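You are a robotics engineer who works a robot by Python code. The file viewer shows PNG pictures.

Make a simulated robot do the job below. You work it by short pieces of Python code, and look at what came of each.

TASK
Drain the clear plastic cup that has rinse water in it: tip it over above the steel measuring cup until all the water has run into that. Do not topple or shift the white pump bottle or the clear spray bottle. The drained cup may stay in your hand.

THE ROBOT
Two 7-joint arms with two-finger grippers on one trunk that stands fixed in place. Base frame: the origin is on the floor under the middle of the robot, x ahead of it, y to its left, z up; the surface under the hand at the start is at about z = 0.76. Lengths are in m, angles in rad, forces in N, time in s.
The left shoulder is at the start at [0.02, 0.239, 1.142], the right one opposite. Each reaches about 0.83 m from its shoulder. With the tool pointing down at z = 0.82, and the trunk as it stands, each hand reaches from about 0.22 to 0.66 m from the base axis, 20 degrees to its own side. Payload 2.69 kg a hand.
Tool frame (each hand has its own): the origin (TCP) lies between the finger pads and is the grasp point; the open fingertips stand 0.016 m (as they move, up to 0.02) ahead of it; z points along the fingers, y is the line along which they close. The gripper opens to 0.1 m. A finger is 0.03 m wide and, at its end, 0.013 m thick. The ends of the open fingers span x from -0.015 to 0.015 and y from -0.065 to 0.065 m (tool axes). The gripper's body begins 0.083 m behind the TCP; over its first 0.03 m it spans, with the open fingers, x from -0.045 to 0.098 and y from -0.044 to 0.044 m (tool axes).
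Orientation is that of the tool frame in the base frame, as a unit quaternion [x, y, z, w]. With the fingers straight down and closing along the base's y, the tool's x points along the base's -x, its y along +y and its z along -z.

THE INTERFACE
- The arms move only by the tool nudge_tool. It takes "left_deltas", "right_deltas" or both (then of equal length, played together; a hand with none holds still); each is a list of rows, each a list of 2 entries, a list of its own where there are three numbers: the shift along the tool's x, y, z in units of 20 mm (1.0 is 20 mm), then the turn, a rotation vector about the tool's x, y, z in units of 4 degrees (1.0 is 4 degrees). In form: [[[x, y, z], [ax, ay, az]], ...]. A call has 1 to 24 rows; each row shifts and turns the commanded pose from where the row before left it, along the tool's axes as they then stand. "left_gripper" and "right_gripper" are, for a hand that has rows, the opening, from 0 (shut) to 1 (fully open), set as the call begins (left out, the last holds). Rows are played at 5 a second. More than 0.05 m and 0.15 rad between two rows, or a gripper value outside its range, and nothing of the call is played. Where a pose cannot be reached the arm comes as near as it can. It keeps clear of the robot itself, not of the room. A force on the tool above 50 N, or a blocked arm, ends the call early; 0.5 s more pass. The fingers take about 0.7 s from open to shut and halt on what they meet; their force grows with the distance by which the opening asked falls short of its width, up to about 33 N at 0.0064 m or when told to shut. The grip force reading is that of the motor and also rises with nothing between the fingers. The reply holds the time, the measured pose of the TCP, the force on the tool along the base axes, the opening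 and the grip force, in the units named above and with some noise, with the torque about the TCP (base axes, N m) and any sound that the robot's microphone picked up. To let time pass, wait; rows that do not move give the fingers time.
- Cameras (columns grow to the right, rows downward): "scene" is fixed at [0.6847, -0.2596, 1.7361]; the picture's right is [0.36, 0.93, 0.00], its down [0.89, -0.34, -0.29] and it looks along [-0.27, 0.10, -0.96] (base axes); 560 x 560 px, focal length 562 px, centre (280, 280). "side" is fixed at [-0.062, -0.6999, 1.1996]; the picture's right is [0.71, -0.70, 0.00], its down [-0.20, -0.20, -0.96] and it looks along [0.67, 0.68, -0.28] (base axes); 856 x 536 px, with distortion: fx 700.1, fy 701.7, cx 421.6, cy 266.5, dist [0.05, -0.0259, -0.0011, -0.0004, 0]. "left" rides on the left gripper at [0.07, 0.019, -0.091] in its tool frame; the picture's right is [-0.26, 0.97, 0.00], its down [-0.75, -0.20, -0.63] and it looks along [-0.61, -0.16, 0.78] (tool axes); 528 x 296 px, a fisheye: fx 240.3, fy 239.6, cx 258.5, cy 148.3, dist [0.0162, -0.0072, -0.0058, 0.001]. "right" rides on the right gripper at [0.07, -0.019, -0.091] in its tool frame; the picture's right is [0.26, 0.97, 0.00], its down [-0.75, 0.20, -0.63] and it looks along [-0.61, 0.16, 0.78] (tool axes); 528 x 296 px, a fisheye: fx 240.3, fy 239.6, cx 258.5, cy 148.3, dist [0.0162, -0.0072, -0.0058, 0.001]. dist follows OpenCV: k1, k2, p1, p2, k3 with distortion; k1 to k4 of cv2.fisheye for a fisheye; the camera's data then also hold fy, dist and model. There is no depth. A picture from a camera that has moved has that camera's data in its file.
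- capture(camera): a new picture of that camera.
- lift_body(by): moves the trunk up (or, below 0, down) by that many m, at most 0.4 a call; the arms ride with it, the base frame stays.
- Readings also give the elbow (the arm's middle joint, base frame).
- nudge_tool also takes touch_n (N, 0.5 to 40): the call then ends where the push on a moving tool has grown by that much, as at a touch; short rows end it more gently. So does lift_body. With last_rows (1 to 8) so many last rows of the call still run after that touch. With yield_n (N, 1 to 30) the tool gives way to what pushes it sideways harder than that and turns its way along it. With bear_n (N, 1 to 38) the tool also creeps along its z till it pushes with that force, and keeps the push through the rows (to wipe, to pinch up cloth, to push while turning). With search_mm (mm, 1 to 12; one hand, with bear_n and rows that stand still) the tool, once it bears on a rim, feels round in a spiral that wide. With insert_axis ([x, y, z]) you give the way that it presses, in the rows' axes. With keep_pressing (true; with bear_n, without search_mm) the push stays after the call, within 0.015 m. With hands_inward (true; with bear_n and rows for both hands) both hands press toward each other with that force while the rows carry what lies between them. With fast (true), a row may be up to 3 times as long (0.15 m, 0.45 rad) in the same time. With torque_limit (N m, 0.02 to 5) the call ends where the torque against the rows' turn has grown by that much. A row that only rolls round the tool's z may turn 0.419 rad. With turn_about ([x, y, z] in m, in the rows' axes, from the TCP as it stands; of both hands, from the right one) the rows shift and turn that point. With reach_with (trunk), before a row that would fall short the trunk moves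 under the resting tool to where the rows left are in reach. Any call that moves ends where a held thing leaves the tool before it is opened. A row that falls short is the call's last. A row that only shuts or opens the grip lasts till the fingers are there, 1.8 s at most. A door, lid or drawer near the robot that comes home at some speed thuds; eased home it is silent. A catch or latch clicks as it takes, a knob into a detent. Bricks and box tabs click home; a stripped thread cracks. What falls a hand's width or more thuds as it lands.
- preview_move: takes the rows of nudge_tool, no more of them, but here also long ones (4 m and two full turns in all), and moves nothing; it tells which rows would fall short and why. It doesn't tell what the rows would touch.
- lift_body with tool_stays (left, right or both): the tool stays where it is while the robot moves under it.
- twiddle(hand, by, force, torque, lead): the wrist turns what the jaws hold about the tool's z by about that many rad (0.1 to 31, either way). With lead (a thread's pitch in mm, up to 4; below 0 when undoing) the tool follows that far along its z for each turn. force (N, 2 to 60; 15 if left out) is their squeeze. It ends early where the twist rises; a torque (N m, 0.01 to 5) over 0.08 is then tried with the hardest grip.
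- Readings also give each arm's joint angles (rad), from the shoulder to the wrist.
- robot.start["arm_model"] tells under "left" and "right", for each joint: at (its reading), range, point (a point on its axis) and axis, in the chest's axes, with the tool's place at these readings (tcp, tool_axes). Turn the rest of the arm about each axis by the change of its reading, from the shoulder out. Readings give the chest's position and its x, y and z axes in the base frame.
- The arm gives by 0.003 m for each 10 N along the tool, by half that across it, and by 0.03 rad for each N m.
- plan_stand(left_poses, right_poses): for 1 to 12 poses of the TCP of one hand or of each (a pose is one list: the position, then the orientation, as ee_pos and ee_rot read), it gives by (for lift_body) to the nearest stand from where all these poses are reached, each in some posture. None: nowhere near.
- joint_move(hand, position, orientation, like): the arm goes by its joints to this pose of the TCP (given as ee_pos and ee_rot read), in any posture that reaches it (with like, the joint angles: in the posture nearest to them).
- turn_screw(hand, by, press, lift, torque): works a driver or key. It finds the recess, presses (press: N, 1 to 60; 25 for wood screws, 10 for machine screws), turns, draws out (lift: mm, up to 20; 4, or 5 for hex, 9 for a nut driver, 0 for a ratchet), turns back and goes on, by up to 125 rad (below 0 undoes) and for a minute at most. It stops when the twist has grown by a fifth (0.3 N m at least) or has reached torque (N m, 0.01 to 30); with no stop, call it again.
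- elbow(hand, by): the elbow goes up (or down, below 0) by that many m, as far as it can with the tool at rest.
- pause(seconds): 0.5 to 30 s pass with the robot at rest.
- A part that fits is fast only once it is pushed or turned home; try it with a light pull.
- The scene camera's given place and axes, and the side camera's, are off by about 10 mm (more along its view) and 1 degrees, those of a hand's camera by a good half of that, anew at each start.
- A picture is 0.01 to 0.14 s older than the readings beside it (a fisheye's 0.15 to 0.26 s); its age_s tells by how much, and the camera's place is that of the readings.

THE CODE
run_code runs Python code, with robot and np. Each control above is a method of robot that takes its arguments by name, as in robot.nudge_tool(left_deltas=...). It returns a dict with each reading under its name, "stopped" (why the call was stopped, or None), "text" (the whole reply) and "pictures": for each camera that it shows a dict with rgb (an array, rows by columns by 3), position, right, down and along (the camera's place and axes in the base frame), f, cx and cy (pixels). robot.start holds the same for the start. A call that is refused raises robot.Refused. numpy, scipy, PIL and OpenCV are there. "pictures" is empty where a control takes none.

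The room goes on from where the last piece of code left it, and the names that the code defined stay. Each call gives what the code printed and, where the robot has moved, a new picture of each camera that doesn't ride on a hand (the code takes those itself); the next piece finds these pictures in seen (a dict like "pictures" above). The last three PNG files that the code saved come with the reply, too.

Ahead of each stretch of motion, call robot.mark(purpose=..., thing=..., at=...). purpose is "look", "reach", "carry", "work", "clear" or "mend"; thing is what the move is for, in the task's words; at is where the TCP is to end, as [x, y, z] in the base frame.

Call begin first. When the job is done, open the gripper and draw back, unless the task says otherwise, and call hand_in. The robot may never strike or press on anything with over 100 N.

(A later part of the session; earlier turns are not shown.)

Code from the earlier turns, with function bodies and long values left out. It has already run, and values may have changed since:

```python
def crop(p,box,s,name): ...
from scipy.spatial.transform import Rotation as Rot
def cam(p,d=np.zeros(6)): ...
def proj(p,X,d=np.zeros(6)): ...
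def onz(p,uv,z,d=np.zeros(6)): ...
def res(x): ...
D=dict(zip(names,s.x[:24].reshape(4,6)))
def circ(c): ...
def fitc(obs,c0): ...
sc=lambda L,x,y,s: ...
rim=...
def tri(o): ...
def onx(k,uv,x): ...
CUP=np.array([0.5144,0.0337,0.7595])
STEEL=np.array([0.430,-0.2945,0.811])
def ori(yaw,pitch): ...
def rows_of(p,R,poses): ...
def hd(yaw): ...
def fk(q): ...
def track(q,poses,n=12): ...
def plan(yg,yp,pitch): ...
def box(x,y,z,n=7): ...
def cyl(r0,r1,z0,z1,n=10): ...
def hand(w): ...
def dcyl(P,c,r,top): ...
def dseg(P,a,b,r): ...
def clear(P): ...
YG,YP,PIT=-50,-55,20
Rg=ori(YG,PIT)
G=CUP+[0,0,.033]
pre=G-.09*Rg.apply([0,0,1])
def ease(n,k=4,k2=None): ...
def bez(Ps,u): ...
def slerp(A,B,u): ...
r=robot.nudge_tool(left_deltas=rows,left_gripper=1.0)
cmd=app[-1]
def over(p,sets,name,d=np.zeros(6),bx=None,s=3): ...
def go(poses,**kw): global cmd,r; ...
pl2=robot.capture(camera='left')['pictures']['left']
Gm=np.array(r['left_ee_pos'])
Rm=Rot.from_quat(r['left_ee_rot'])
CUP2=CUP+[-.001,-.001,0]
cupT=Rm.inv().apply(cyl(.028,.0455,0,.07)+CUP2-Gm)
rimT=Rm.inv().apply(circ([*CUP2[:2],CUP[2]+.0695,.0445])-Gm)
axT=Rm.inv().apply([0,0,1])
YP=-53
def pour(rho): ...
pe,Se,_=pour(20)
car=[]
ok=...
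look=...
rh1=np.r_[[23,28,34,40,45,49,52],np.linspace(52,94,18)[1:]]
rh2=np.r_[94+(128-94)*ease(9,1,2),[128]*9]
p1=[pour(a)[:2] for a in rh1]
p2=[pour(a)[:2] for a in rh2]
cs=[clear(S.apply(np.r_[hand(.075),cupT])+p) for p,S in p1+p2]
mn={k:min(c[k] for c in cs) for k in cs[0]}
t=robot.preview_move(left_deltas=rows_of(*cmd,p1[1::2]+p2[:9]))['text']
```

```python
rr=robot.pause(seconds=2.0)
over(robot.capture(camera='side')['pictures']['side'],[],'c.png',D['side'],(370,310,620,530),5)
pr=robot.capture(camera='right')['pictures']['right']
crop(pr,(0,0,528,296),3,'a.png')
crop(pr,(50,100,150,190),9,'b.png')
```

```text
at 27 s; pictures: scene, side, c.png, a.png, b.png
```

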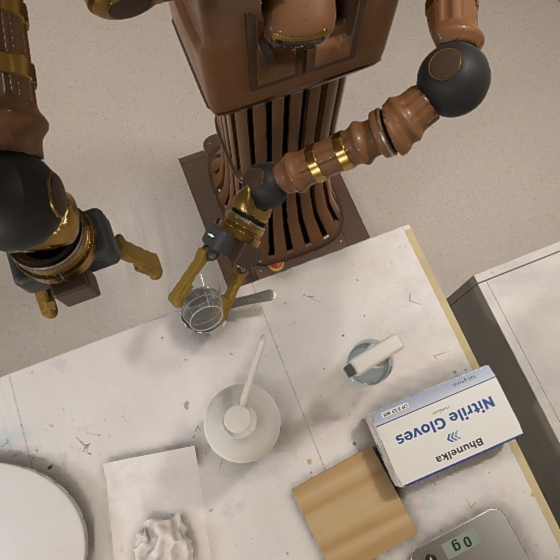

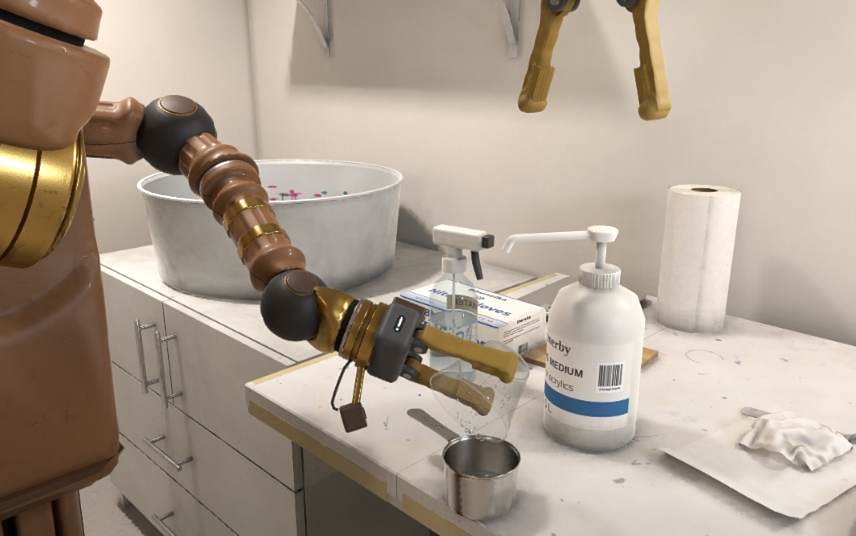

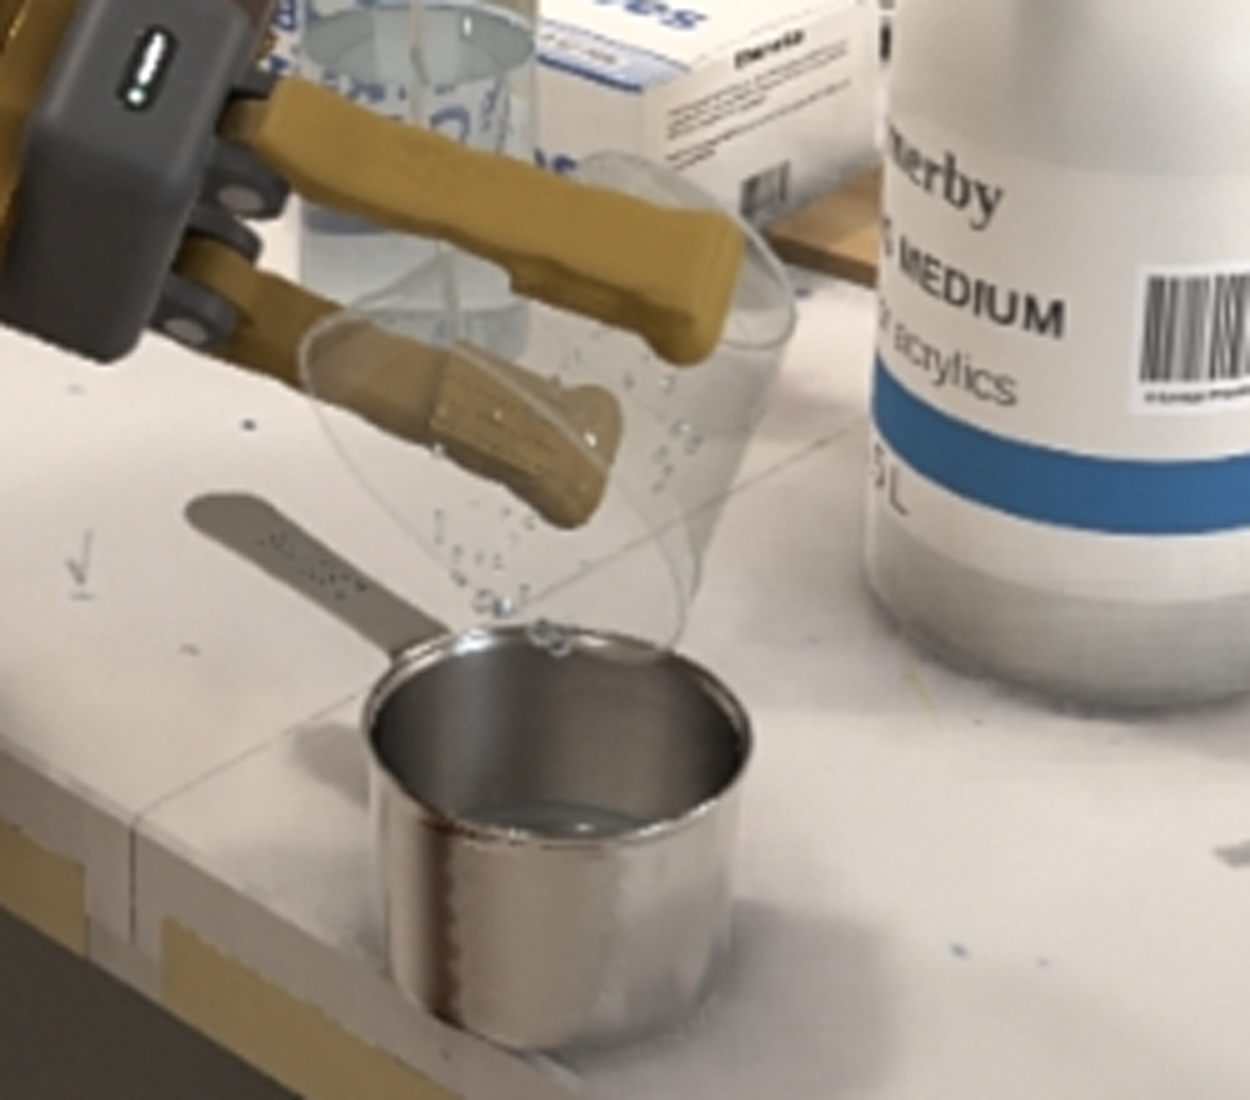

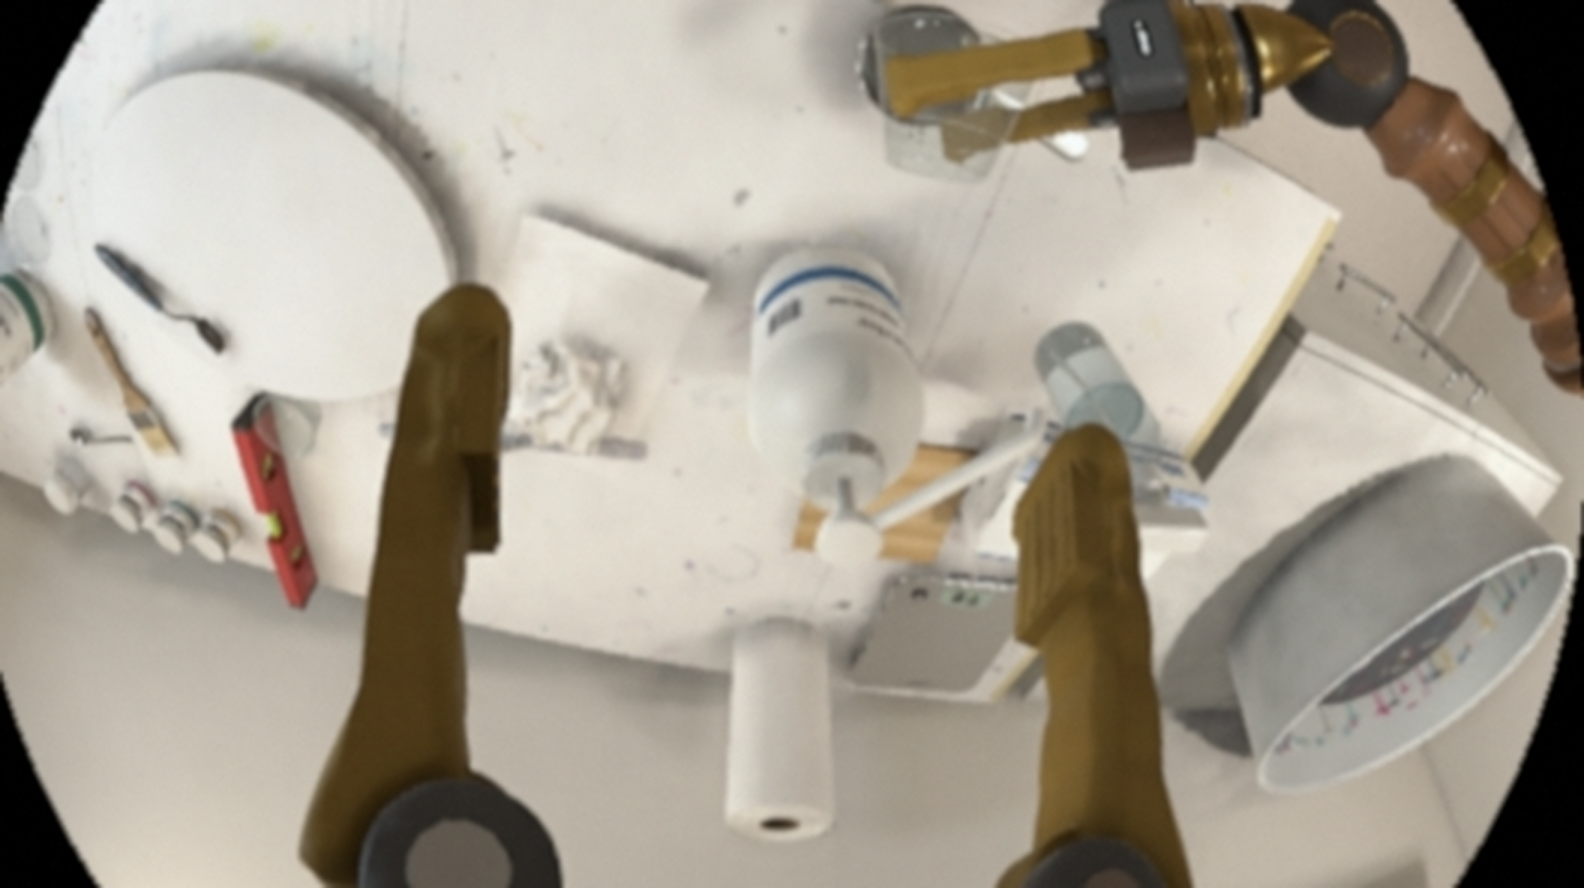

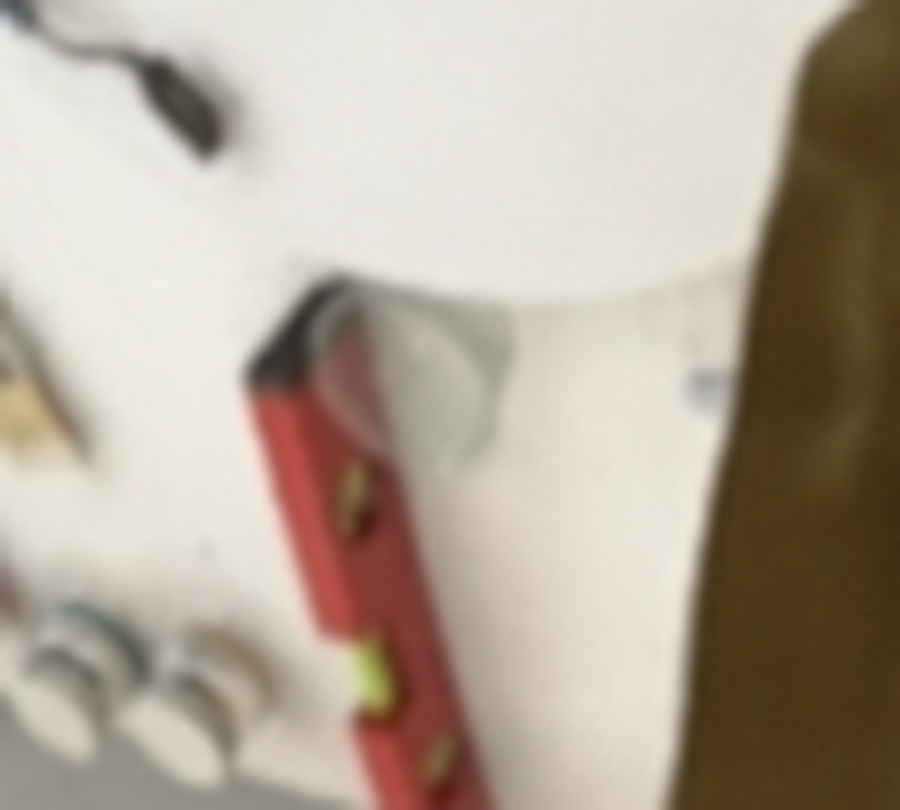

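```python
END=np.array([0.45,-0.15,0.93])
ret=[]
for u in ease(20,3,3):
    rho=128*(1-u);p,S,_=pour(max(rho,8));S=ori(YP,PIT)*Rot.from_rotvec([0,0,np.radians(rho)])
    w=np.clip((u-.15)/.85,0,1)**1.6
    q=p+(END-p)*w;q[2]=cmd[0][2]+(END[2]-cmd[0][2])*u
    ret.append((q,S))
cs=[clear(S.apply(np.r_[hand(.075),cupT])+p) for p,S in ret]
mn={k:min(c[k] for c in cs) for k in cs[0]};print(mn,cs[-1])
t=robot.preview_move(left_deltas=rows_of(*cmd,ret))['text'];print(t)
if t.startswith('every') and min(mn.values())>.015:
    robot.mark(purpose='clear',thing='drained clear plastic cup',at=END.tolist())
    go(ret);look()
    over(last['scene'],[],'b.png',D['scene'],(150,230,430,480),4)
    over(last['side'],[],'c.png',D['side'],(370,310,620,536),5)
```

```text
{'table': 0.073, 'steel': 0.021, 'handle': 0.027, 'pump': 0.053, 'noz': 0.037, 'spray': 0.085} {'table': 0.133, 'steel': 0.111, 'handle': 0.078, 'pump': 0.124, 'noz': 0.068, 'spray': 0.085}
every row is in reach
time: 31.9
left_ee_pos: [0.4483, -0.1487, 0.9309]
left_ee_rot: [0.731, -0.366, 0.515, 0.257]
left_ft_force: [0.6, -0.7, -0.1]
left_torque: [0.0, -0.02, -0.01]
left_gripper_width: 0.0736
left_grasp_force: 9.3
left_joint angles: [0.859, 0.255, 1.859, 1.941, 0.183, 0.831, 0.754]
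left_elbow: [0.2659, 0.2928, 0.9392]
left joints allow a turn about the tool's z of: [4.014, -1.745]
chest position: [0.0203, -0.0008, 1.1399]
cmd [ 0.45 -0.15  0.93] [ 0.7331 -0.3655  0.5133  0.2559]
lip [ 0.4223 -0.1873  0.9639] tilt 0.22548885675303545
at 32 s; pictures: scene, side, a.png, b.png, c.png
```

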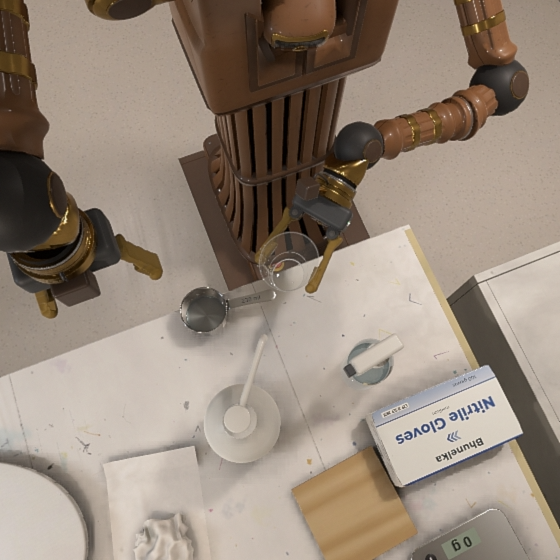

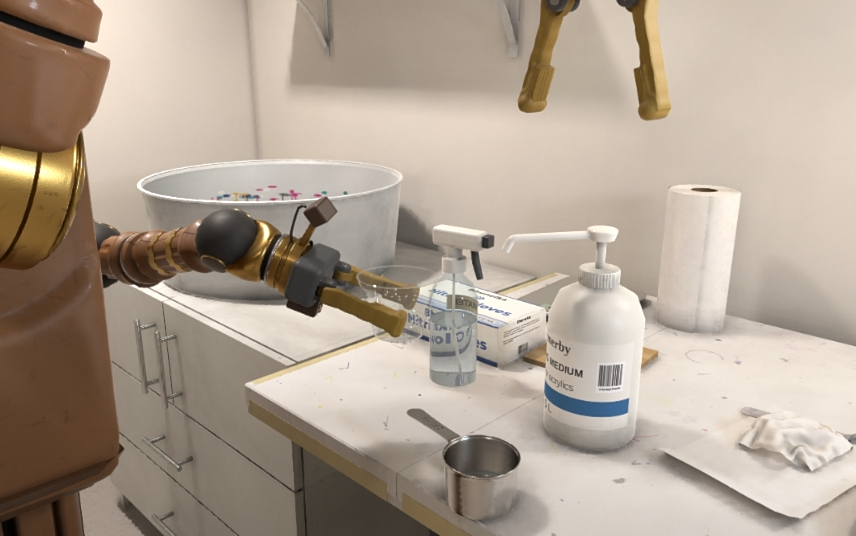

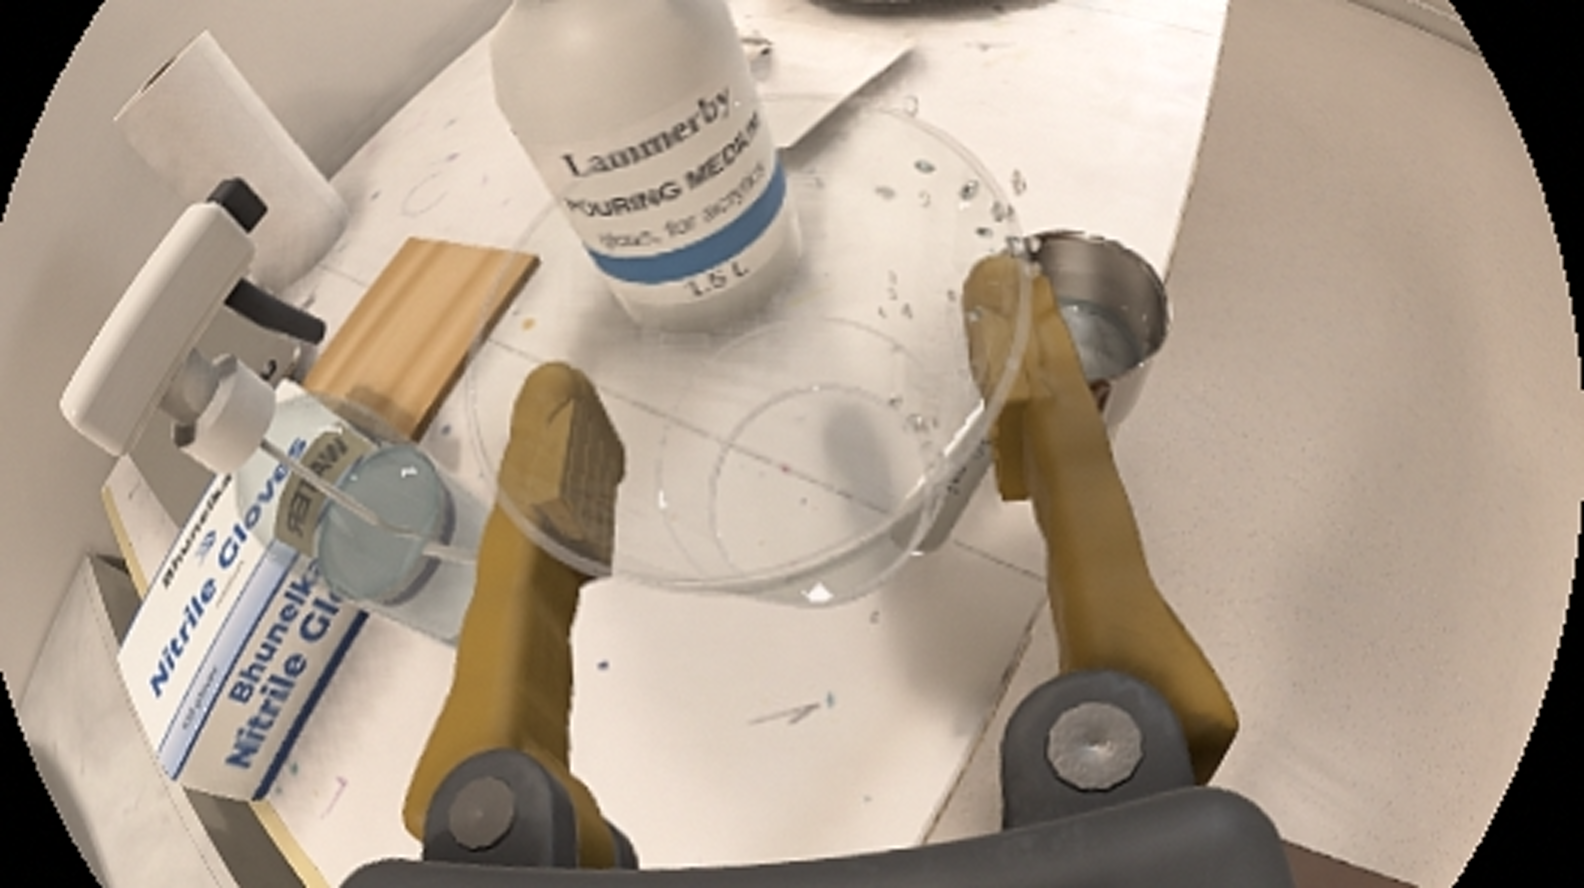

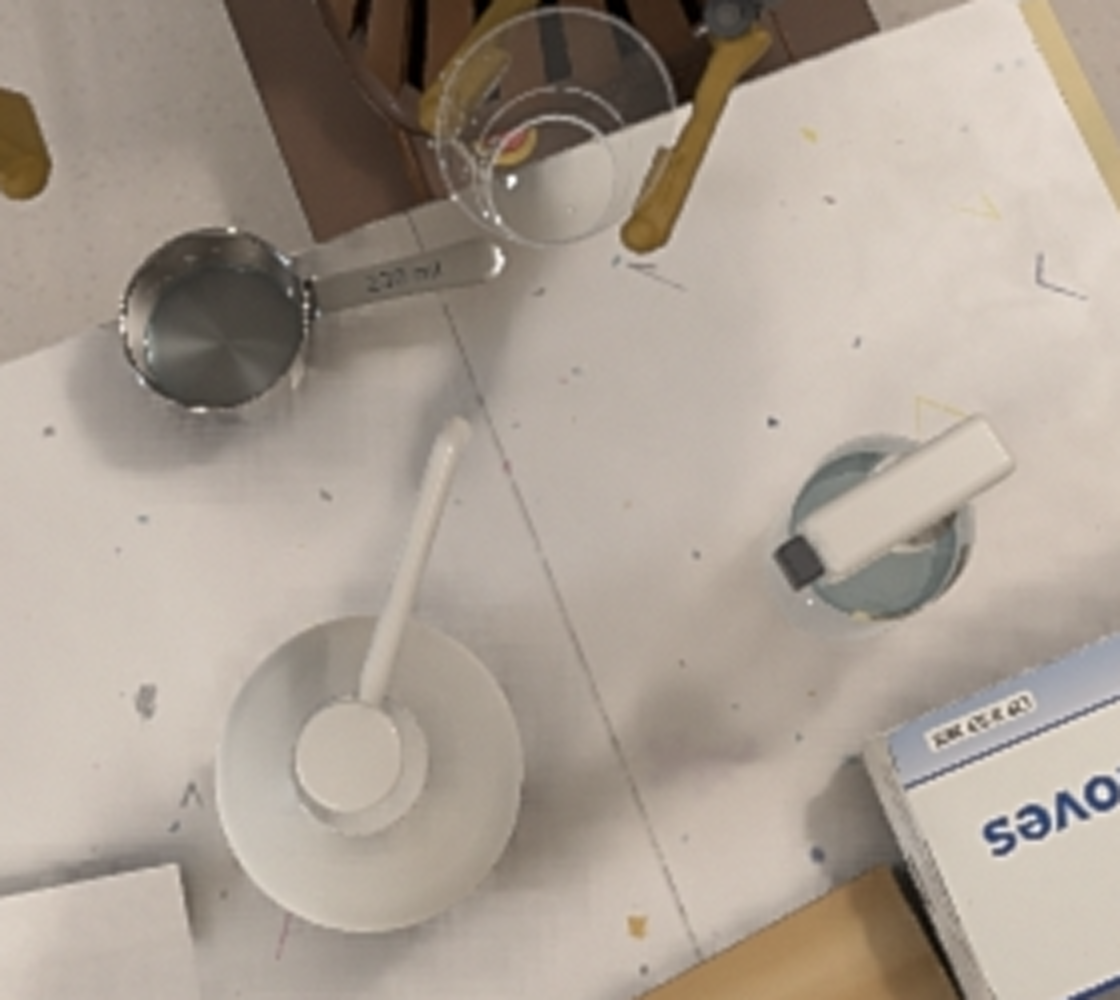

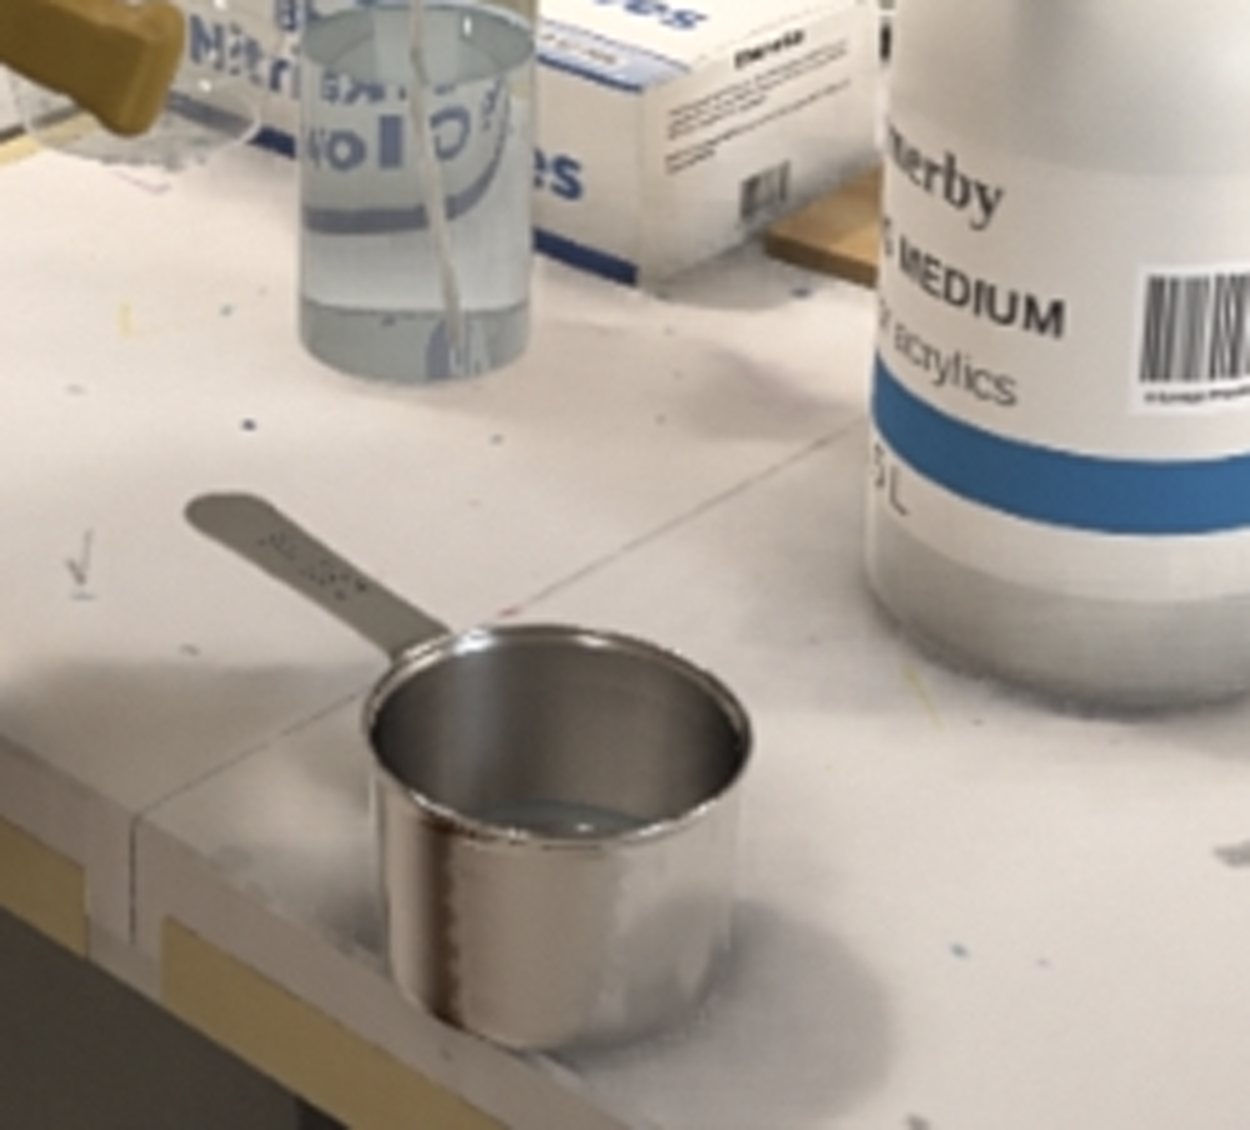

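Request:
hand_in()

```text
Handed in.
```

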